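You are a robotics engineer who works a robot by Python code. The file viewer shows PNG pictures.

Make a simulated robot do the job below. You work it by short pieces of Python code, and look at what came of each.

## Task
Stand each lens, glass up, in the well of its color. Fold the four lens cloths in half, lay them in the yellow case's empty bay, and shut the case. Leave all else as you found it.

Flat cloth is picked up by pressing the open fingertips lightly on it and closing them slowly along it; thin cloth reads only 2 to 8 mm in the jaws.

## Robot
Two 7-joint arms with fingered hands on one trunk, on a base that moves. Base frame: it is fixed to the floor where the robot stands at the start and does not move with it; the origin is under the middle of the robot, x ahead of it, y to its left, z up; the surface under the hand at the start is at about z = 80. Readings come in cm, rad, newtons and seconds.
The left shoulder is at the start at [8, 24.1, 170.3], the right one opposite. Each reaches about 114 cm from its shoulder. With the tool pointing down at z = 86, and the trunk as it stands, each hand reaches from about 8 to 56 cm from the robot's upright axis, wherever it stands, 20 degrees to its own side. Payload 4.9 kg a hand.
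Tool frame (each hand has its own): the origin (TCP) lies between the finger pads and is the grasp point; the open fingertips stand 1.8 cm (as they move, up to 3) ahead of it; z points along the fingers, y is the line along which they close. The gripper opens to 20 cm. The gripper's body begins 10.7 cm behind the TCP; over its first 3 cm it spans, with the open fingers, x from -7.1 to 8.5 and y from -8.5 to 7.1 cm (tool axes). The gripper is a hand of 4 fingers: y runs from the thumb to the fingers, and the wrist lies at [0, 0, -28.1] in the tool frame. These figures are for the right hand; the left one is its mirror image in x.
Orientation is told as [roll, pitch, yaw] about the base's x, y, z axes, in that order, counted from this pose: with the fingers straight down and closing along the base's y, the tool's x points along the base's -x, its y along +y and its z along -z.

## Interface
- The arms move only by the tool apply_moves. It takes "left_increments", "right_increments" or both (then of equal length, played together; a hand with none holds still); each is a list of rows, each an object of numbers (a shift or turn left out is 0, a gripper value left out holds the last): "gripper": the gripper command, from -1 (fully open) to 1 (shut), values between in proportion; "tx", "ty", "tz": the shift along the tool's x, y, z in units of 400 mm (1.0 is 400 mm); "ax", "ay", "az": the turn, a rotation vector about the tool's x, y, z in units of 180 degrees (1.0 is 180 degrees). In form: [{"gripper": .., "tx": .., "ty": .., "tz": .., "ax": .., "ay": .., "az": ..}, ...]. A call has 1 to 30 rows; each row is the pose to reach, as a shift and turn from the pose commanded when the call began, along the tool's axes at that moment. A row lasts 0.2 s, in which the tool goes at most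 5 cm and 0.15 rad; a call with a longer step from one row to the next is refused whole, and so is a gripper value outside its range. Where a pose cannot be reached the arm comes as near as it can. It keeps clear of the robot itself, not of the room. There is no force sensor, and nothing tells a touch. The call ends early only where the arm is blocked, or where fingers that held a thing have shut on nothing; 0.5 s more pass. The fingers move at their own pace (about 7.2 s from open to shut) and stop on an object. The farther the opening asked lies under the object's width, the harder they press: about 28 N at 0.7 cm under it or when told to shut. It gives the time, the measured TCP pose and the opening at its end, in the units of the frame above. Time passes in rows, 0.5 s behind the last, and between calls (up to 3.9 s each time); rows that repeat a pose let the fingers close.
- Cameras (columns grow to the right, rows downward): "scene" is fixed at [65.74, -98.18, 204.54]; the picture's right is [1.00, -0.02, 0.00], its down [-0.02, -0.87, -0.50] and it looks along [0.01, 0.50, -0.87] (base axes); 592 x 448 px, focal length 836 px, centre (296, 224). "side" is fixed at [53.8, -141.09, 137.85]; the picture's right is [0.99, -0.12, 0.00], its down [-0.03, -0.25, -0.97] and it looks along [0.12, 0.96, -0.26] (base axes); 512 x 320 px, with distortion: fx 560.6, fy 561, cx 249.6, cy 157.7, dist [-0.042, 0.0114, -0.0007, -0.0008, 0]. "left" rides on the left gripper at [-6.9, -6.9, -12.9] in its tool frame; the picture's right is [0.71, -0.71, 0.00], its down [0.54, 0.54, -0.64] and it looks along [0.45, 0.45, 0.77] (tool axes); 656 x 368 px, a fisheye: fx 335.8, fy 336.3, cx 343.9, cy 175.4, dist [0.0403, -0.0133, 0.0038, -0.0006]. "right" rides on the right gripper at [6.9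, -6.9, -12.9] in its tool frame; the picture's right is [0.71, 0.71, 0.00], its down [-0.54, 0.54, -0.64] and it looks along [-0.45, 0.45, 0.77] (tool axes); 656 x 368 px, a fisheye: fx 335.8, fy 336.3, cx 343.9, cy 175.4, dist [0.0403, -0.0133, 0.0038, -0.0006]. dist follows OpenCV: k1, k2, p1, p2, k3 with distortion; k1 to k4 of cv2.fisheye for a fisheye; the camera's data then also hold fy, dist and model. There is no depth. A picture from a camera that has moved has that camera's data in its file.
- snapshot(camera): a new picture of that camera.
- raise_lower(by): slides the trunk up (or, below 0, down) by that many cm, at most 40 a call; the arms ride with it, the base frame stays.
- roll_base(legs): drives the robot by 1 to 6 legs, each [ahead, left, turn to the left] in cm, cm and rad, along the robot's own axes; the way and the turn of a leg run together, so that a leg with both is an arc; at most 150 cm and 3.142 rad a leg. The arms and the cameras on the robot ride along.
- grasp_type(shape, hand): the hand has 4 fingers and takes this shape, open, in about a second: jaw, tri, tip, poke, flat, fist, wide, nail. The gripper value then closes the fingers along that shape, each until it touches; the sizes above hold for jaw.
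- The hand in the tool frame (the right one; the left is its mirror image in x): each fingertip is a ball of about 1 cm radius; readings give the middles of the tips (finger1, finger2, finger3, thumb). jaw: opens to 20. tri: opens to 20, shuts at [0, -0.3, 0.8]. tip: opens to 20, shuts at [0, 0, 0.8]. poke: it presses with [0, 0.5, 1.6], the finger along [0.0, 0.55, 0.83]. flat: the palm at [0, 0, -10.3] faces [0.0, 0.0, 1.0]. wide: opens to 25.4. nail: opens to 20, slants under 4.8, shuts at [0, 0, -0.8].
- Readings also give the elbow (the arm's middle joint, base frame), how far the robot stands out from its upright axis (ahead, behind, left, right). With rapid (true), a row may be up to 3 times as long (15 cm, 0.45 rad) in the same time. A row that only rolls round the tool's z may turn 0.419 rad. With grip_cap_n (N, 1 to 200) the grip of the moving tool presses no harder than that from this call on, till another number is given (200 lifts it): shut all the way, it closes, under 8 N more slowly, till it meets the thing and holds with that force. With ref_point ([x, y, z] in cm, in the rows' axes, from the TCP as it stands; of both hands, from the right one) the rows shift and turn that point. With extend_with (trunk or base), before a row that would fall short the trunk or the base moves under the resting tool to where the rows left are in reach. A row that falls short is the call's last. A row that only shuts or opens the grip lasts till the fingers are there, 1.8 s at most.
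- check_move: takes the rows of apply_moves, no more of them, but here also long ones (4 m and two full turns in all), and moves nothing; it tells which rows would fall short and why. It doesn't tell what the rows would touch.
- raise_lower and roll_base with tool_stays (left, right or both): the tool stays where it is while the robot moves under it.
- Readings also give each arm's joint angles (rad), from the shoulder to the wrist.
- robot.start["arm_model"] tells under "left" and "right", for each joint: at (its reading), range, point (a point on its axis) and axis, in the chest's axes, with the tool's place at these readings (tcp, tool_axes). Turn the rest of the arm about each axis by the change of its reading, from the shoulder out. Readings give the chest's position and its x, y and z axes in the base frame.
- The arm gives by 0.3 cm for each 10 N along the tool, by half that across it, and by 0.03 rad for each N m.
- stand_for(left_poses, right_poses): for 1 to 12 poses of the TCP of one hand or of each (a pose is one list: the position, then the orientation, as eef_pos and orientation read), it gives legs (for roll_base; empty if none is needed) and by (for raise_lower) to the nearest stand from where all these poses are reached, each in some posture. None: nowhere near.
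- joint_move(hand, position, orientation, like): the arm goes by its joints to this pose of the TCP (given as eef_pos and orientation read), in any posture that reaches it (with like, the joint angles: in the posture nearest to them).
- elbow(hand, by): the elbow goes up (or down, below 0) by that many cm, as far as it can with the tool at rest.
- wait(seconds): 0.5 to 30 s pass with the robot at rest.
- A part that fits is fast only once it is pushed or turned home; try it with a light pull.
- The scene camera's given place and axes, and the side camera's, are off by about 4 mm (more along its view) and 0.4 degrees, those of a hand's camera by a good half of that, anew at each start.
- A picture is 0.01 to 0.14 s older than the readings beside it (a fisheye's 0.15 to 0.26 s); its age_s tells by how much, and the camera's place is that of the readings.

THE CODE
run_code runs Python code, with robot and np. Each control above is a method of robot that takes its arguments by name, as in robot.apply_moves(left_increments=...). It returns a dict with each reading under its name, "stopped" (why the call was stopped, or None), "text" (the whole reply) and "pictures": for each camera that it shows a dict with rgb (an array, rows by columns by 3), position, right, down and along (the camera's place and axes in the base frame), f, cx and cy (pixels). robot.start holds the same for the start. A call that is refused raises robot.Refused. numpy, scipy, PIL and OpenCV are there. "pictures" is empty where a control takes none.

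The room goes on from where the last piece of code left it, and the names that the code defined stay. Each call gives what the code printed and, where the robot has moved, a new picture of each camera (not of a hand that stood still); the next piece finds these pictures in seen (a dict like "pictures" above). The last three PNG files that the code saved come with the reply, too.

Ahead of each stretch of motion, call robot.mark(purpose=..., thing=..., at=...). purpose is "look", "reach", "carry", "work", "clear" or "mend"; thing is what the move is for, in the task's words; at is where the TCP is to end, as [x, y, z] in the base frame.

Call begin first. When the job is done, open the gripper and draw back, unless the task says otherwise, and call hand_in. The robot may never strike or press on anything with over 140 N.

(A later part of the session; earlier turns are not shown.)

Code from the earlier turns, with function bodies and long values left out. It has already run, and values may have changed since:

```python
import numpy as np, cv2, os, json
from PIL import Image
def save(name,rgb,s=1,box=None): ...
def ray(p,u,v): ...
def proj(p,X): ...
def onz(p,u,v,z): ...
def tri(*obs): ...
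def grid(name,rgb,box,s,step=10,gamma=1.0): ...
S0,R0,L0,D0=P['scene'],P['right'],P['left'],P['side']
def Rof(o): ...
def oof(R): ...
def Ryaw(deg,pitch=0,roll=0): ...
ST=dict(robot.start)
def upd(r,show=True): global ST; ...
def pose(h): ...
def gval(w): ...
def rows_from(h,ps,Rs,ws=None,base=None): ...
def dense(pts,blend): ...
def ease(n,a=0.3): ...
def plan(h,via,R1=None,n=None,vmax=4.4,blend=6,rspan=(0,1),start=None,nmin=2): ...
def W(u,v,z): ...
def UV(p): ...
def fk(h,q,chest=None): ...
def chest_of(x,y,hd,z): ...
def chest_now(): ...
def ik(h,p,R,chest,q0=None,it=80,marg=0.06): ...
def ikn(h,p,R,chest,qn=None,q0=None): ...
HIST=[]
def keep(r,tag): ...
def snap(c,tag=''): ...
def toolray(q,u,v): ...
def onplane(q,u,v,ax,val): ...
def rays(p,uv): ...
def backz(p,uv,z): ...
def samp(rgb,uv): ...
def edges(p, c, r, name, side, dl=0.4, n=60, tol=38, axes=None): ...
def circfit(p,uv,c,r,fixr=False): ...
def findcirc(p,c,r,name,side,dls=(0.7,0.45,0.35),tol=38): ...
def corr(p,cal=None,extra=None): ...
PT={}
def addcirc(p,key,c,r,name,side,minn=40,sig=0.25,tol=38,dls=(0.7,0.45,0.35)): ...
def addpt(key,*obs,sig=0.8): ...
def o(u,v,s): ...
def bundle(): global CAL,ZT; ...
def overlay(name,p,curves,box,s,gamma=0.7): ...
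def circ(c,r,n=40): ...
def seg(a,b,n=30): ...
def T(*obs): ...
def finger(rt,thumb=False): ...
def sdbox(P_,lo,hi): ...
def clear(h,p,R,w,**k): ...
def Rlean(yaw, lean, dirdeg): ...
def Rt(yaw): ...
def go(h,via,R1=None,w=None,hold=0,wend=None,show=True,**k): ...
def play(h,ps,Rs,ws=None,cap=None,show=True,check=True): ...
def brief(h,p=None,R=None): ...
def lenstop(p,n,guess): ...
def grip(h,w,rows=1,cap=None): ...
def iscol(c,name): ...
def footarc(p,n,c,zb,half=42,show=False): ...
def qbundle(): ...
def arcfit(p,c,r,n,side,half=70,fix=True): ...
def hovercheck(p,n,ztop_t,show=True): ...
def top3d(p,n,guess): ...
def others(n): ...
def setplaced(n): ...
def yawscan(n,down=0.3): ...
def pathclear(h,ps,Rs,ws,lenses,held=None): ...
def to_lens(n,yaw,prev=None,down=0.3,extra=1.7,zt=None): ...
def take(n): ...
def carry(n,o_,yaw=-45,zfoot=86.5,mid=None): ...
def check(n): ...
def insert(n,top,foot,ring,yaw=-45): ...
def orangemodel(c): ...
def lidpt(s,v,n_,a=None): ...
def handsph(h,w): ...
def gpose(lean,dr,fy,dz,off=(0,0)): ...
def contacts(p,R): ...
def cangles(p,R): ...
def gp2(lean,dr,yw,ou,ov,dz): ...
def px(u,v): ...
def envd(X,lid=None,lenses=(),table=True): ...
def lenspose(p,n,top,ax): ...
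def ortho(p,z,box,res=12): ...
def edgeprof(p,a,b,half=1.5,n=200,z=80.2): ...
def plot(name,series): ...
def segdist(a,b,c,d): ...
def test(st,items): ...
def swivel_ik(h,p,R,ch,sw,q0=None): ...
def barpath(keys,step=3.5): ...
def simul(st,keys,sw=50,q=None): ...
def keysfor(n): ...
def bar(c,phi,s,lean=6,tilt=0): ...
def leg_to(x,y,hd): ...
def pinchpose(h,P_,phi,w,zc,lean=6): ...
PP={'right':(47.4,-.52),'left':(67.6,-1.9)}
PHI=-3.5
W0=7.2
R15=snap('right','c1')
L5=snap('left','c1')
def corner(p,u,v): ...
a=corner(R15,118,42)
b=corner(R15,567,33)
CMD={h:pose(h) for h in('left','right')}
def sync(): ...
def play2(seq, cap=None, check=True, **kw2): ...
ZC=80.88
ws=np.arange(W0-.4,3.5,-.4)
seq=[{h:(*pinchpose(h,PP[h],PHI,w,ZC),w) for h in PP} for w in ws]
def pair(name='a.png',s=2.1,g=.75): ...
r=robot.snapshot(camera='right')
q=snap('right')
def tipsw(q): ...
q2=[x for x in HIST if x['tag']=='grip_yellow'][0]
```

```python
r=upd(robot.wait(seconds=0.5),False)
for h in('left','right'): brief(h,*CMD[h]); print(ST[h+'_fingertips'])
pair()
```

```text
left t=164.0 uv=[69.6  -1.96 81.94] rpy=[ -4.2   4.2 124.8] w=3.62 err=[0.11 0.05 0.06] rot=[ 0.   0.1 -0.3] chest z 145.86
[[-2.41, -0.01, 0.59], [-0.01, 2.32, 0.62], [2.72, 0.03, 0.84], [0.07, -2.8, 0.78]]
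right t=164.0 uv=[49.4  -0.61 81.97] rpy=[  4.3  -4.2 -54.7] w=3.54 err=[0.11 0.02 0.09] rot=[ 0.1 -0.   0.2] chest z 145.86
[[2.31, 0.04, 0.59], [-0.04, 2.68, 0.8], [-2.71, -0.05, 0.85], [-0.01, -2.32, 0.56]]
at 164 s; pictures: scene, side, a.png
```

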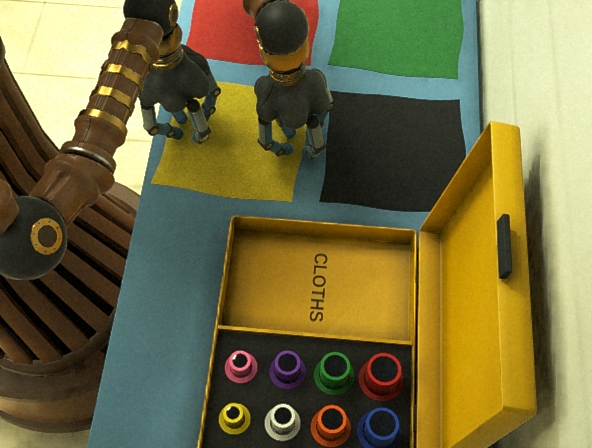

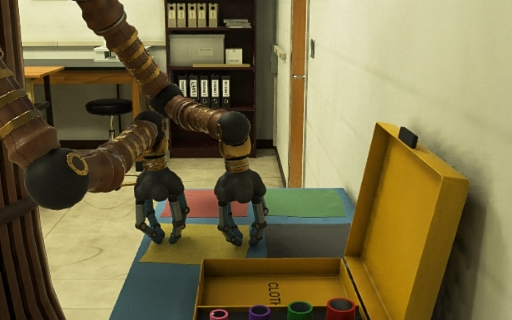

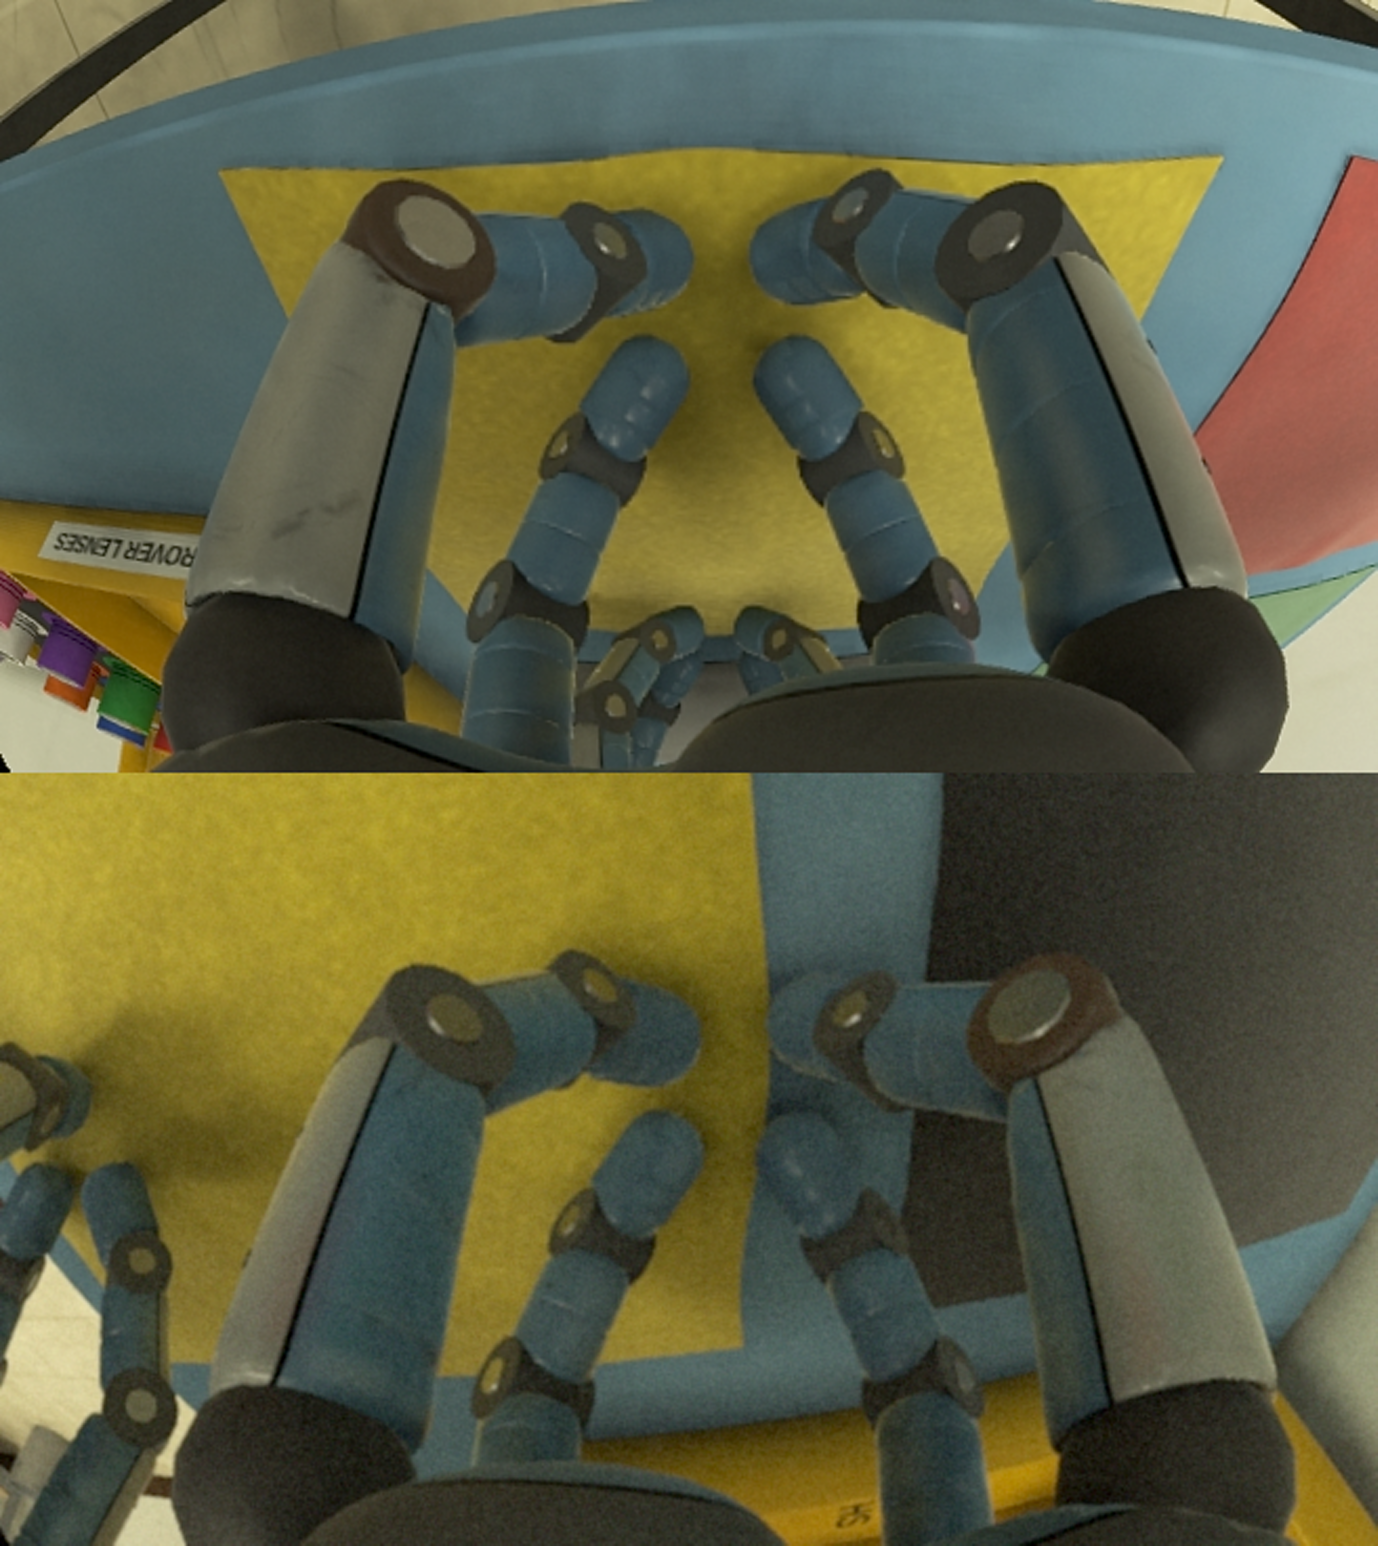

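```python
q=snap('right')
a=corner(q,105,81); b=corner(q,583,75)
A=UV(onz(corr(q),*a,80.3));B=UV(onz(corr(q),*b,80.3)); print(A.round(2),B.round(2),np.linalg.norm(A-B).round(2))
ql=snap('left'); print(UV(onz(corr(ql),*corner(ql,354,273),80.2)).round(2))
plot('a.png',[('before',*edgeprof(R15,(44.5,-12.9),(45.7,12.1),half=1.0,z=80.3)),('after',*edgeprof(q,(44.5,-12.9),(45.7,12.1),half=1.0,z=80.3))])
s=snap('scene'); Image.fromarray(np.hstack([ortho(S0,80.2,(40,78,-20,18),16),ortho(s,80.2,(40,78,-20,18),16)])).save('b.png')
```

```text
[ 44.5  -12.82  80.3 ] [45.73 12.12 80.3 ] 24.96
[ 69.79 -14.44  80.2 ]
at 164 s; pictures: a.png, b.png
```

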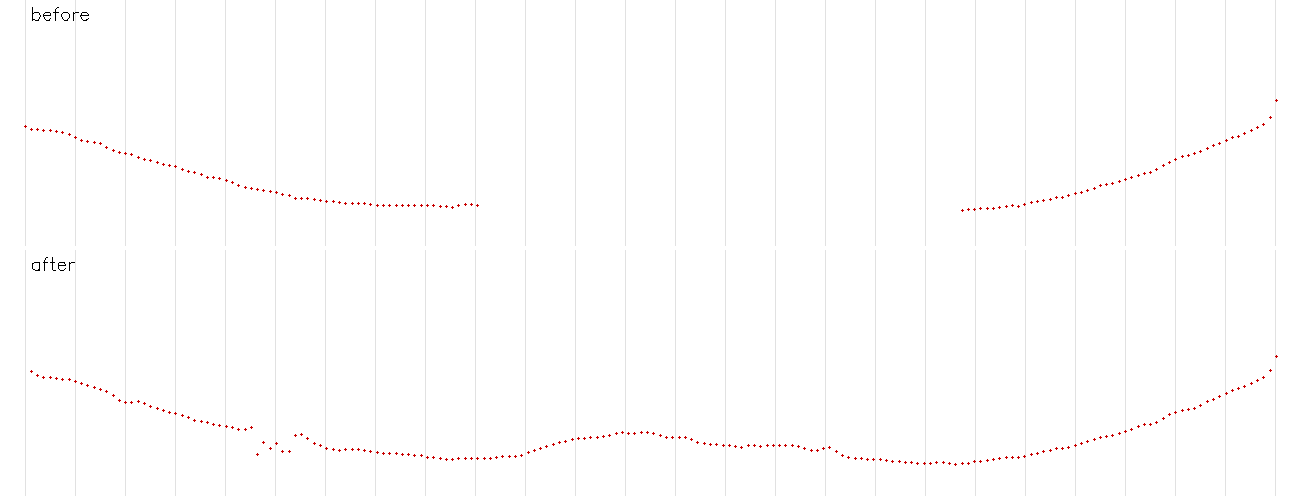

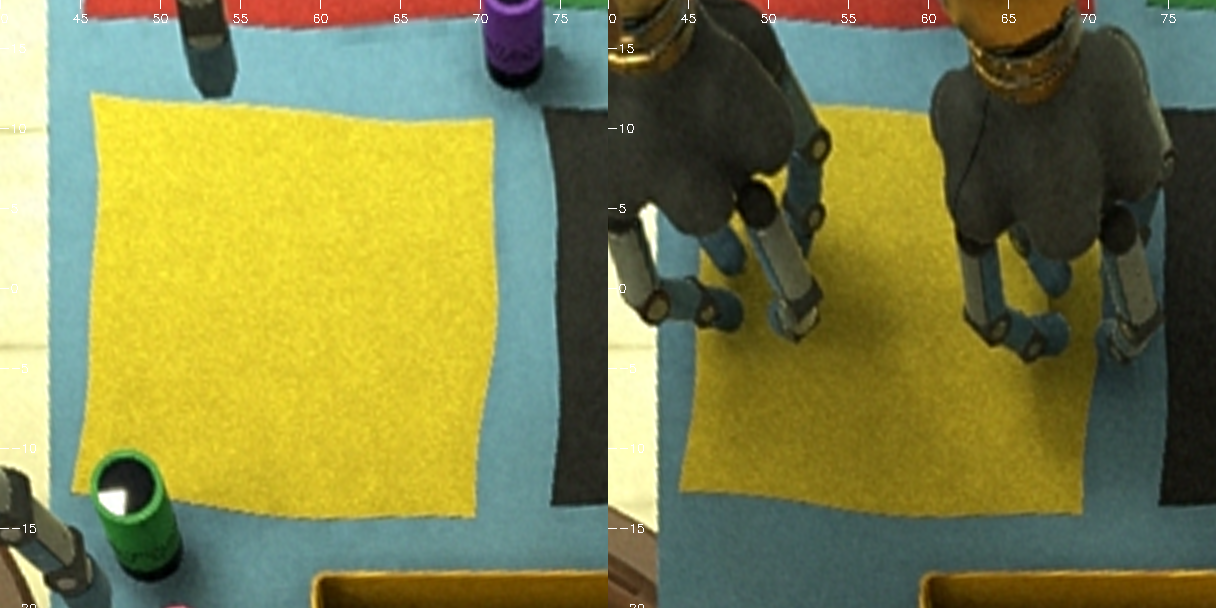

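```python
W0=12; ZC=81.08
robot.mark(purpose='mend',thing='yellow lens cloth',at=[float(x) for x in pinchpose('right',PP['right'],PHI,W0,ZC)[0]])
ws=np.linspace(3.6,W0,16); zs=[81.4,81.8]+[81.9]*14
seq=[{h:(*pinchpose(h,PP[h],PHI,w,z),W0 if i>0 else 3.6) for h in PP} for i,(w,z) in enumerate(zip(ws,zs))]
seq+=[{h:(*pinchpose(h,PP[h],PHI,W0,z),W0) for h in PP} for z in(81.6,81.3,ZC)]
play2(seq,cap=3)
def tipz(h):
    p,R=pose(h); return [UV(p+R@np.array(t)).round(2).tolist() for t in ST[h+'_fingertips']]
for h in PP: print(h,tipz(h))
```

```text
right t=168.3 uv=[52.2  -0.81 82.41] rpy=[  4.2  -3.9 -54.6] w=11.91 err=[-0.03  0.01  0.02] rot=[0.2 0.3 0.3] chest z 145.95
     [[6.97, 0.01, 0.81], [-0.01, 6.91, 0.87], [-6.91, 0.06, 0.75], [0.08, -6.96, 0.74]]
left t=168.3 uv=[72.44 -2.22 82.5 ] rpy=[ -4.1   3.8 124.7] w=11.88 err=[ 0.01 -0.03  0.11] rot=[ 0.3  0.4 -0.4] chest z 145.95
     [[-6.99, -0.04, 0.81], [0.0, 6.9, 0.82], [6.88, 0.03, 0.82], [-0.05, -6.85, 0.85]]
right [[47.67, 4.39, 81.13], [57.42, 3.79, 82.05], [56.91, -5.92, 82.14], [47.06, -5.39, 81.16]]
left [[67.98, 3.07, 81.24], [67.35, -6.76, 81.19], [77.0, -7.43, 82.14], [77.63, 2.32, 82.14]]
at 168 s; pictures: scene, right, left, side
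```

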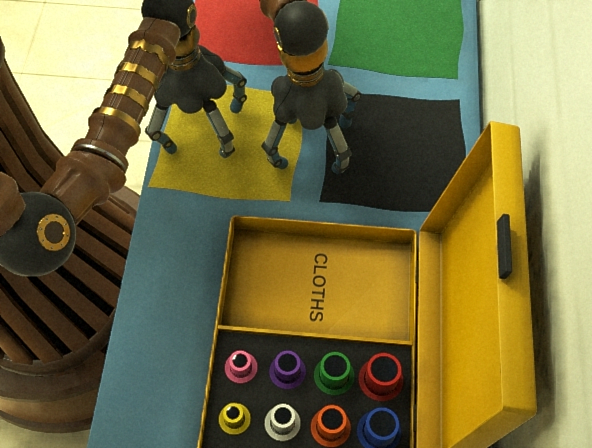

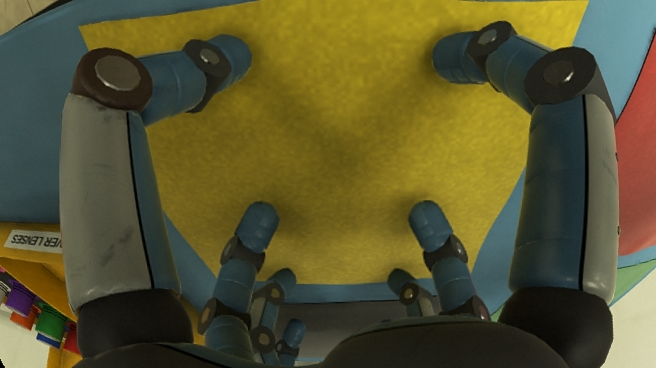

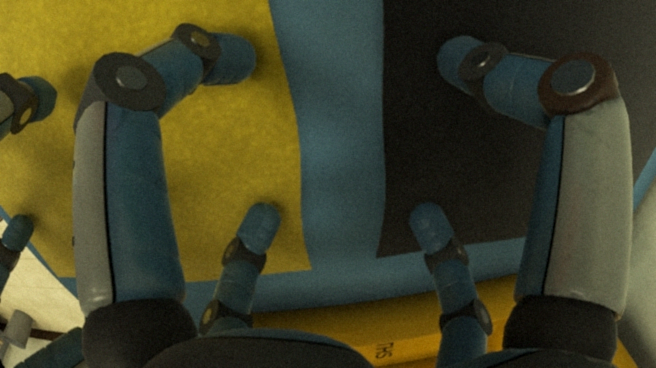

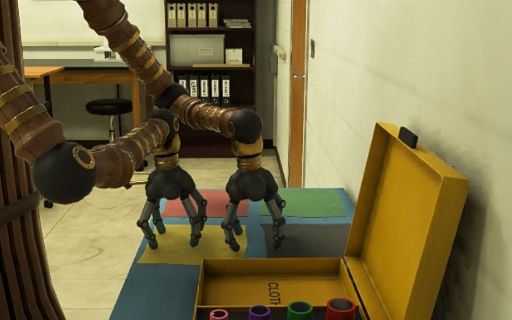

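```python
robot.mark(purpose='work',thing='yellow lens cloth',at=[float(x) for x in pinchpose('right',PP['right'],PHI,.6,ZC)[0]])
ws=np.arange(W0-.33,8,-.33)
seq=[{h:(*pinchpose(h,PP[h],PHI,w,ZC),w) for h in PP} for w in ws]
play2(seq,cap=3)
for h in PP: print(h,tipz(h))
pair()
```

```text
right t=171.2 uv=[50.82 -0.76 82.27] rpy=[  4.1  -4.  -54.6] w=7.7 err=[-0.02 -0.03  0.02] rot=[0.1 0.2 0.3] chest z 145.93
     [[4.6, 0.13, 0.82], [0.02, 4.66, 0.65], [-4.6, -0.02, 0.67], [-0.05, -4.75, 0.78]]
left t=171.2 uv=[71.06 -2.08 82.25] rpy=[ -4.2   4.1 124.7] w=8.26 err=[0.02 0.04 0.  ] rot=[ 0.1  0.2 -0.4] chest z 145.93
     [[-5.02, 0.07, 0.73], [0.03, 4.82, 0.66], [4.69, -0.08, 0.71], [0.0, -4.89, 0.68]]
right [[47.95, 2.75, 81.14], [54.33, 2.36, 81.96], [53.92, -4.2, 81.92], [47.41, -3.97, 81.16]]
left [[67.79, 1.66, 81.16], [67.53, -5.27, 81.24], [74.26, -5.56, 81.88], [74.79, 1.14, 81.93]]
at 171 s; pictures: scene, right, left, side, a.png
```

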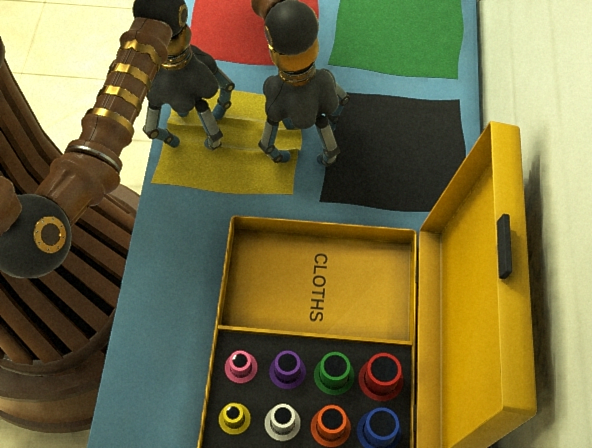

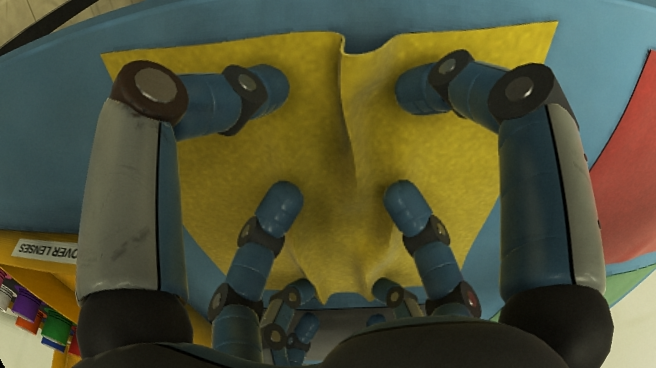

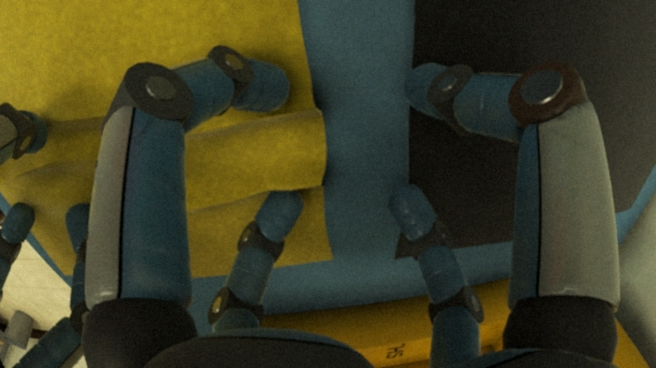

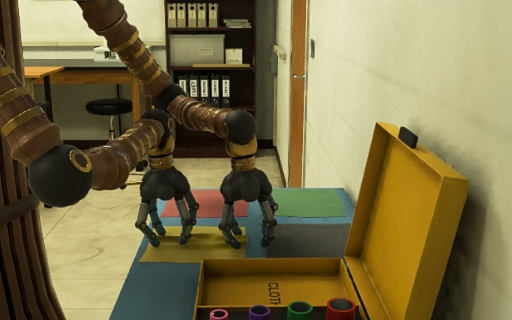

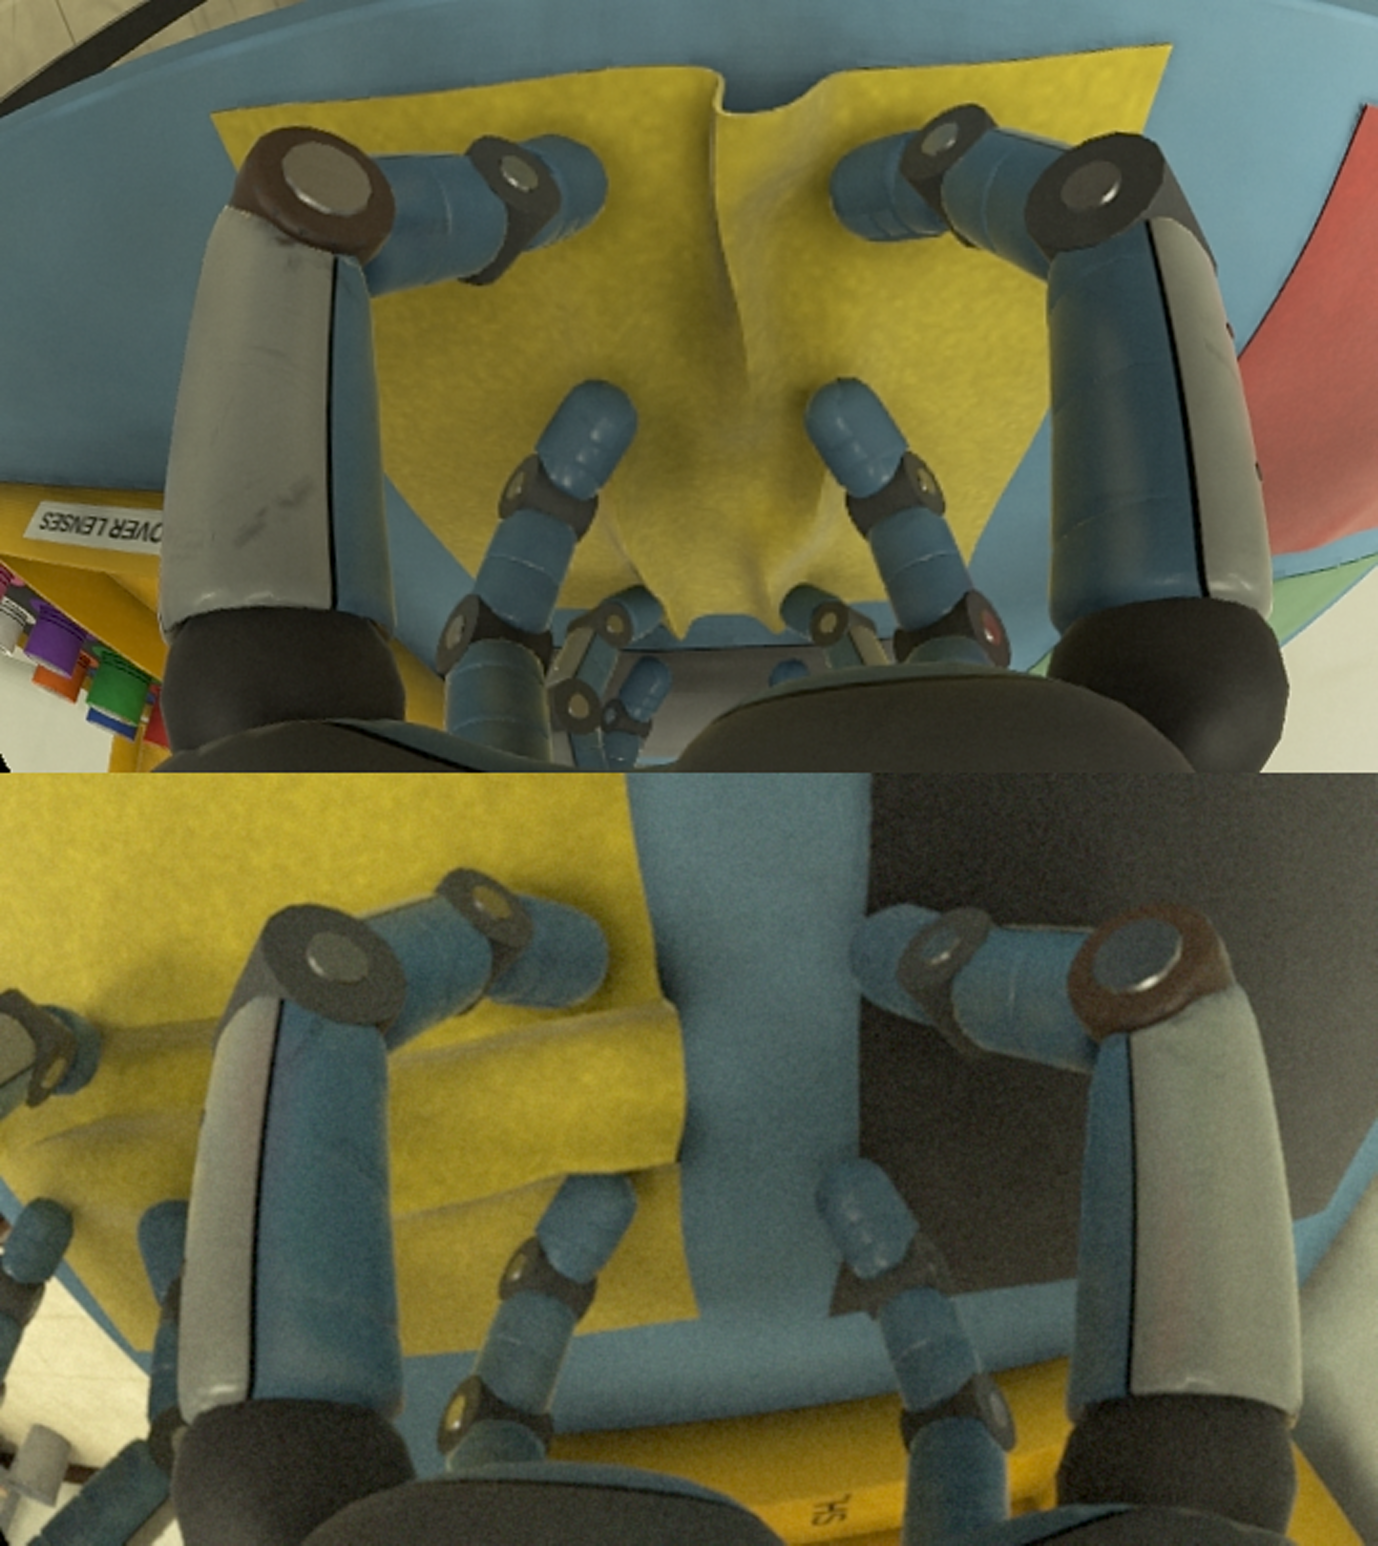

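```python
q=snap('right'); ql=snap('left'); s=snap('scene')
for uv in((100,53),(558,21)): print(UV(onz(corr(q),*corner(q,*uv),80.3)).round(2))
print(UV(onz(corr(ql),*corner(ql,333,259),80.25)).round(2))
print('ridge',[UV(onz(corr(q),u/2.1,v/2.1,z)).round(2) for u,v,z in((712,68,80.3),(722,112,82),(835,73,80.3))])
Image.fromarray(np.hstack([ortho(s,80.25,(40,78,-20,18),18),ortho(q,80.3,(40,78,-20,18),18)])).save('b.png')
Image.fromarray(ortho(ql,80.25,(45,83,-20,18),18)).save('c.png')
```

```text
[ 44.49 -12.7   80.3 ]
[44.5   9.72 80.3 ]
[ 69.84 -12.69  80.25]
ridge [array([45.33, -0.55, 80.3 ]), array([45.56, -0.37, 82.  ]), array([45.56,  1.99, 80.3 ])]
at 171 s; pictures: b.png, c.png
```

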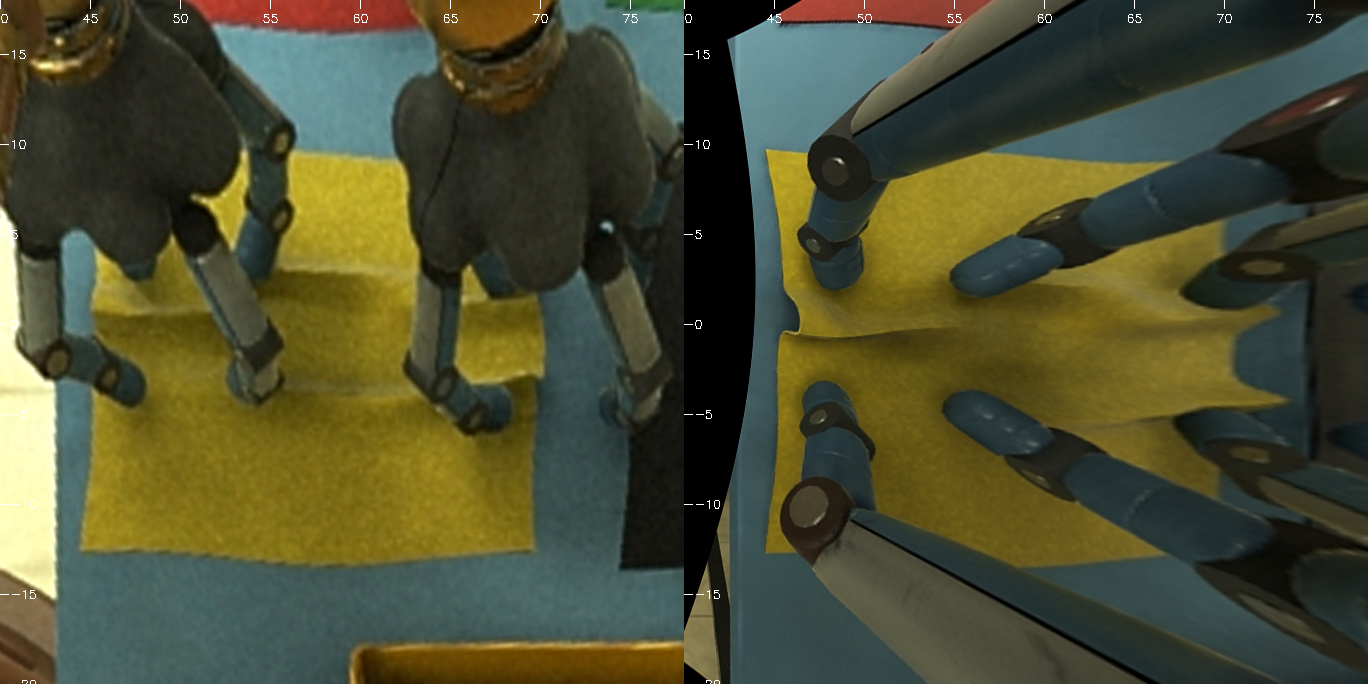

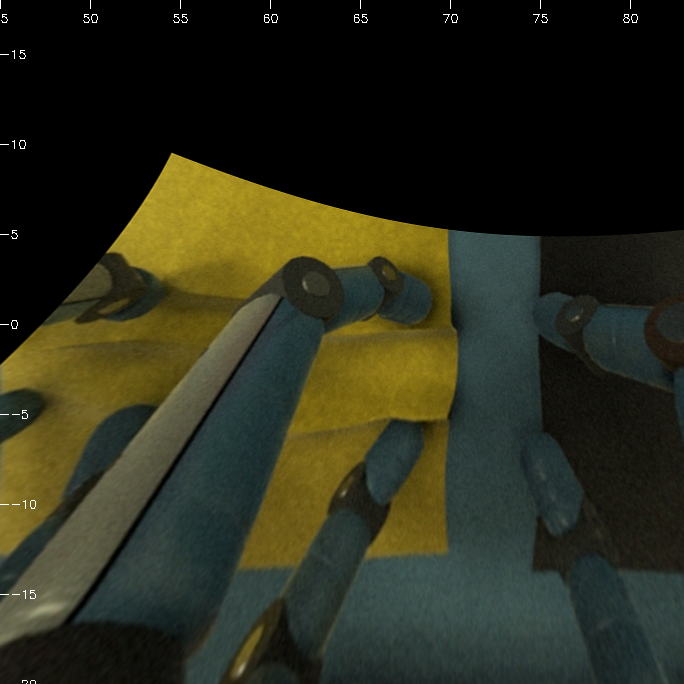

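```python
robot.mark(purpose='mend',thing='yellow lens cloth',at=[float(x) for x in pinchpose('right',PP['right'],PHI,5.6,82.6)[0]])
ws=list(np.arange(8.5,12.3,.45))+[12.2,12.2]
seq=[{h:(*pinchpose(h,PP[h],PHI,w,ZC),w) for h in PP} for w in ws]
seq+=[{h:(*pinchpose(h,PP[h],PHI,12.2,z),12.2) for h in PP} for z in(81.6,82.4,82.8)]
seq+=[{h:(*pinchpose(h,PP[h],PHI,w,82.8),5.6) for h in PP} for w in np.linspace(12.2,5.6,12)[1:]]
play2(seq,cap=3)
q=snap('right'); ql=snap('left'); s=snap('scene')
Image.fromarray(np.hstack([ortho(s,80.25,(40,78,-20,18),18),ortho(q,80.3,(40,78,-20,18),18)])).save('b.png')
```

```text
right t=176.9 uv=[49.95 -0.65 83.79] rpy=[  4.2  -4.2 -54.6] w=5.51 err=[-0.03  0.03 -0.09] rot=[0.  0.1 0.3] chest z 145.9
     [[3.8, 0.02, 0.83], [0.02, 3.61, 0.82], [-3.85, -0.04, 0.84], [0.0, -3.83, 0.81]]
left t=176.9 uv=[70.24 -2.05 83.78] rpy=[ -4.1   4.4 124.9] w=5.48 err=[ 0.06  0.   -0.1 ] rot=[-0.2  0.  -0.1] chest z 145.9
     [[-3.82, 0.06, 0.86], [0.02, 3.8, 0.74], [3.75, 0.01, 0.8], [0.11, -3.79, 0.86]]
at 177 s; pictures: scene, right, left, side, b.png
```

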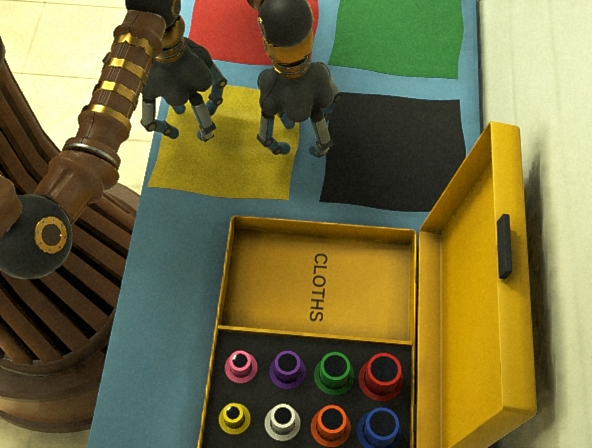

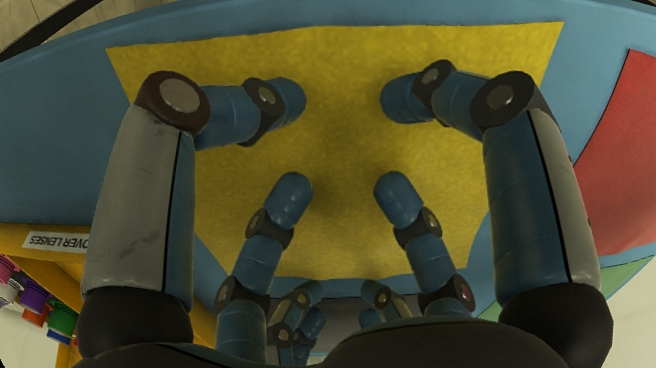

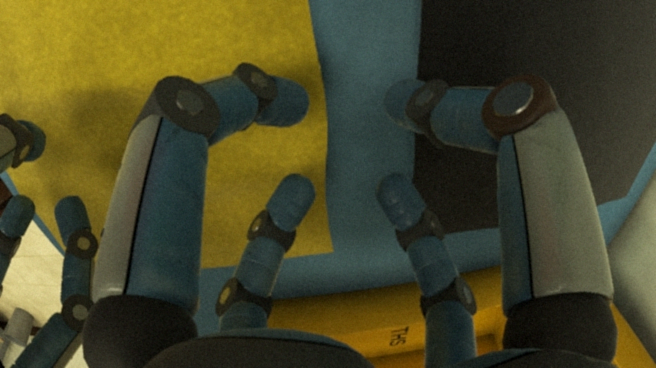

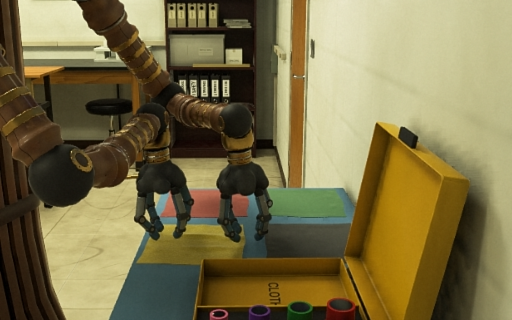

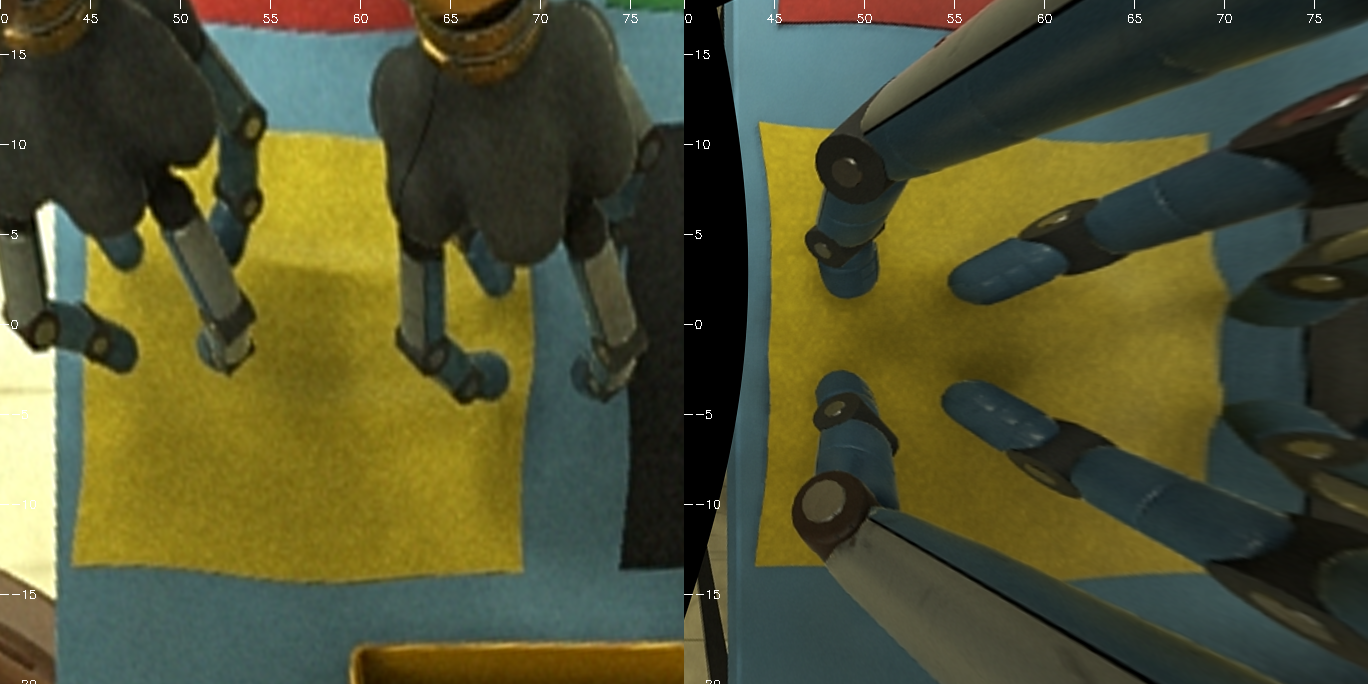

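```python
PP={'right':(46.6,-1.15),'left':(66.2,-1.65)}; PHI=-1.5; W0=5.6; ZC=81.08
robot.mark(purpose='work',thing='yellow lens cloth',at=[float(x) for x in pinchpose('right',PP['right'],PHI,.6,ZC)[0]])
seq=[{h:(*pinchpose(h,PP[h],PHI,W0,z),W0) for h in PP} for z in(82.5,82.0,81.5,81.2,ZC,ZC)]
seq+=[{h:(*pinchpose(h,PP[h],PHI,w,ZC),w) for h in PP} for w in np.arange(W0-.33,1.3,-.33)]
seq+=[{h:(*pinchpose(h,PP[h],PHI,w,ZC),0) for h in PP} for w in(1.0,.7,.5,.4)]
play2(seq,cap=3)
for h in PP: print(h,tipz(h))
pair()
```

```text
right t=182.0 uv=[47.31 -1.23 81.99] rpy=[  4.   -4.1 -52.9] w=4.43 err=[-0.05 -0.06  0.03] rot=[-0.1  0.3  0.1] chest z 145.92
     [[2.7, 0.1, 0.6], [0.04, 2.89, 0.58], [-2.81, -0.01, 0.71], [-0.06, -2.74, 0.61]]
left t=182.0 uv=[66.99 -1.66 81.97] rpy=[ -3.9   4.4 126.9] w=1.67 err=[0.03 0.01 0.01] rot=[-0.4  0.2 -0.2] chest z 145.92
     [[-1.48, 0.03, 0.55], [0.08, 1.44, 0.74], [1.4, -0.04, 0.5], [0.02, -1.55, 0.69]]
right [[45.59, 0.8, 81.21], [49.42, 0.79, 81.61], [49.3, -3.27, 81.49], [45.44, -3.16, 81.2]]
left [[66.01, -0.61, 81.31], [66.07, -2.71, 81.14], [68.02, -2.65, 81.58], [68.19, -0.62, 81.39]]
at 182 s; pictures: scene, right, left, side, a.png
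```

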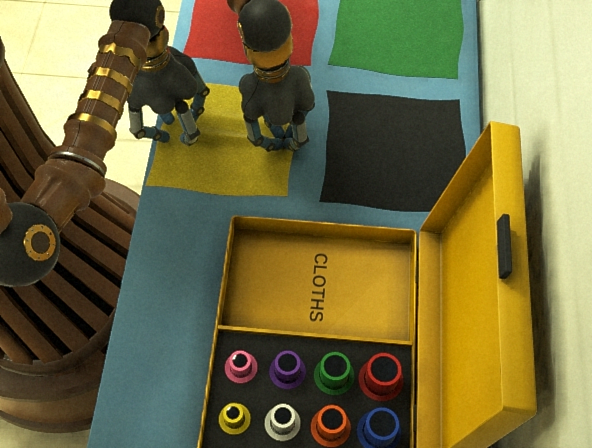

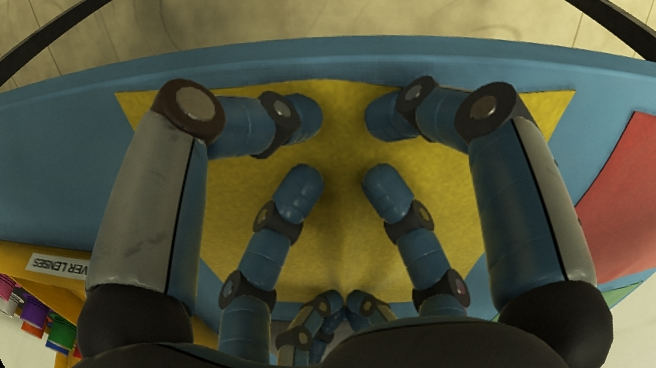

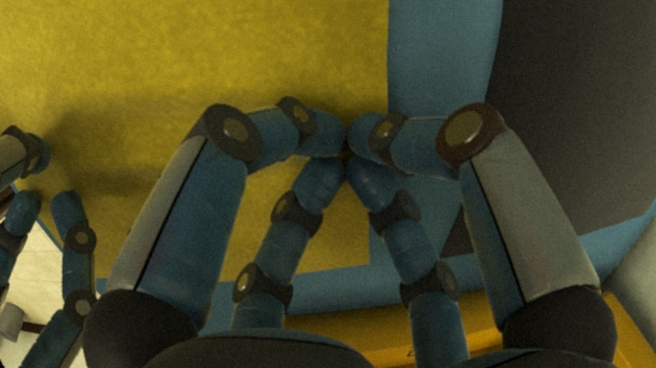

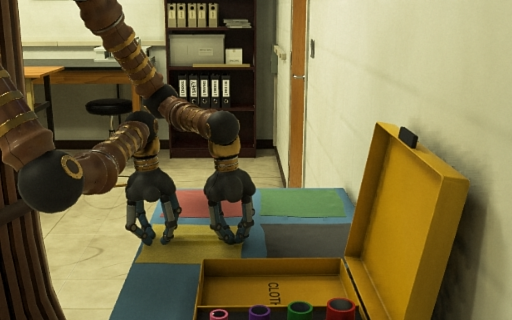

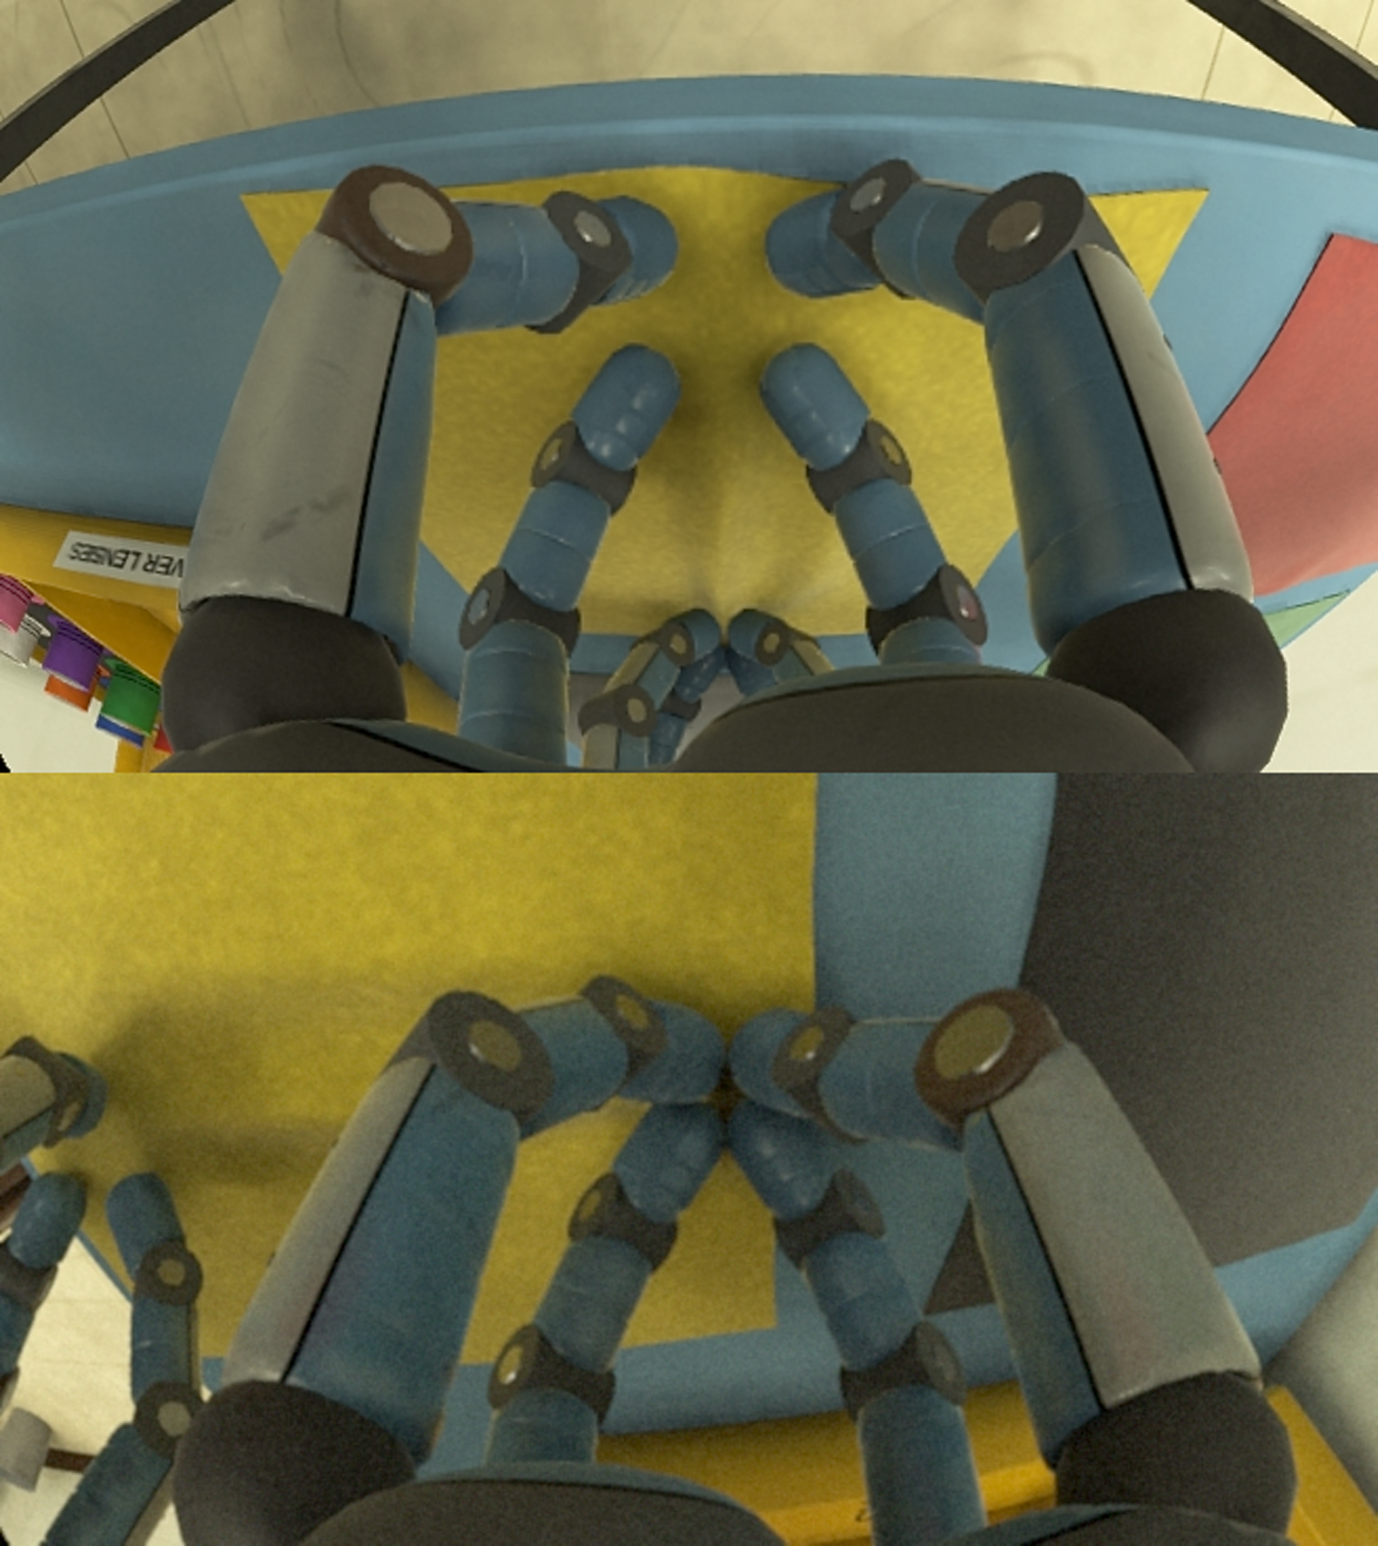

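```python
q=snap('right'); ql=snap('left'); s=snap('scene')
for uv in((115,93),(577,90)): print(UV(onz(corr(q),*corner(q,*uv),80.3)).round(2))
print(UV(onz(corr(ql),*corner(ql,370,264),80.25)).round(2))
Image.fromarray(np.hstack([ortho(s,80.25,(40,78,-20,18),18),ortho(q,80.3,(40,78,-20,18),18)])).save('b.png')
def boost(im,g=.55): return (255*(im/255.)**g).astype(np.uint8)
save('a.png',boost(ql['rgb']),6,(250,70,440,230))
save('c.png',boost(q['rgb']),7,(260,220,430,345))
```

```text
[ 43.63 -13.33  80.3 ]
[44.27 11.35 80.3 ]
[ 68.92 -13.13  80.25]
at 182 s; pictures: b.png, a.png, c.png
```

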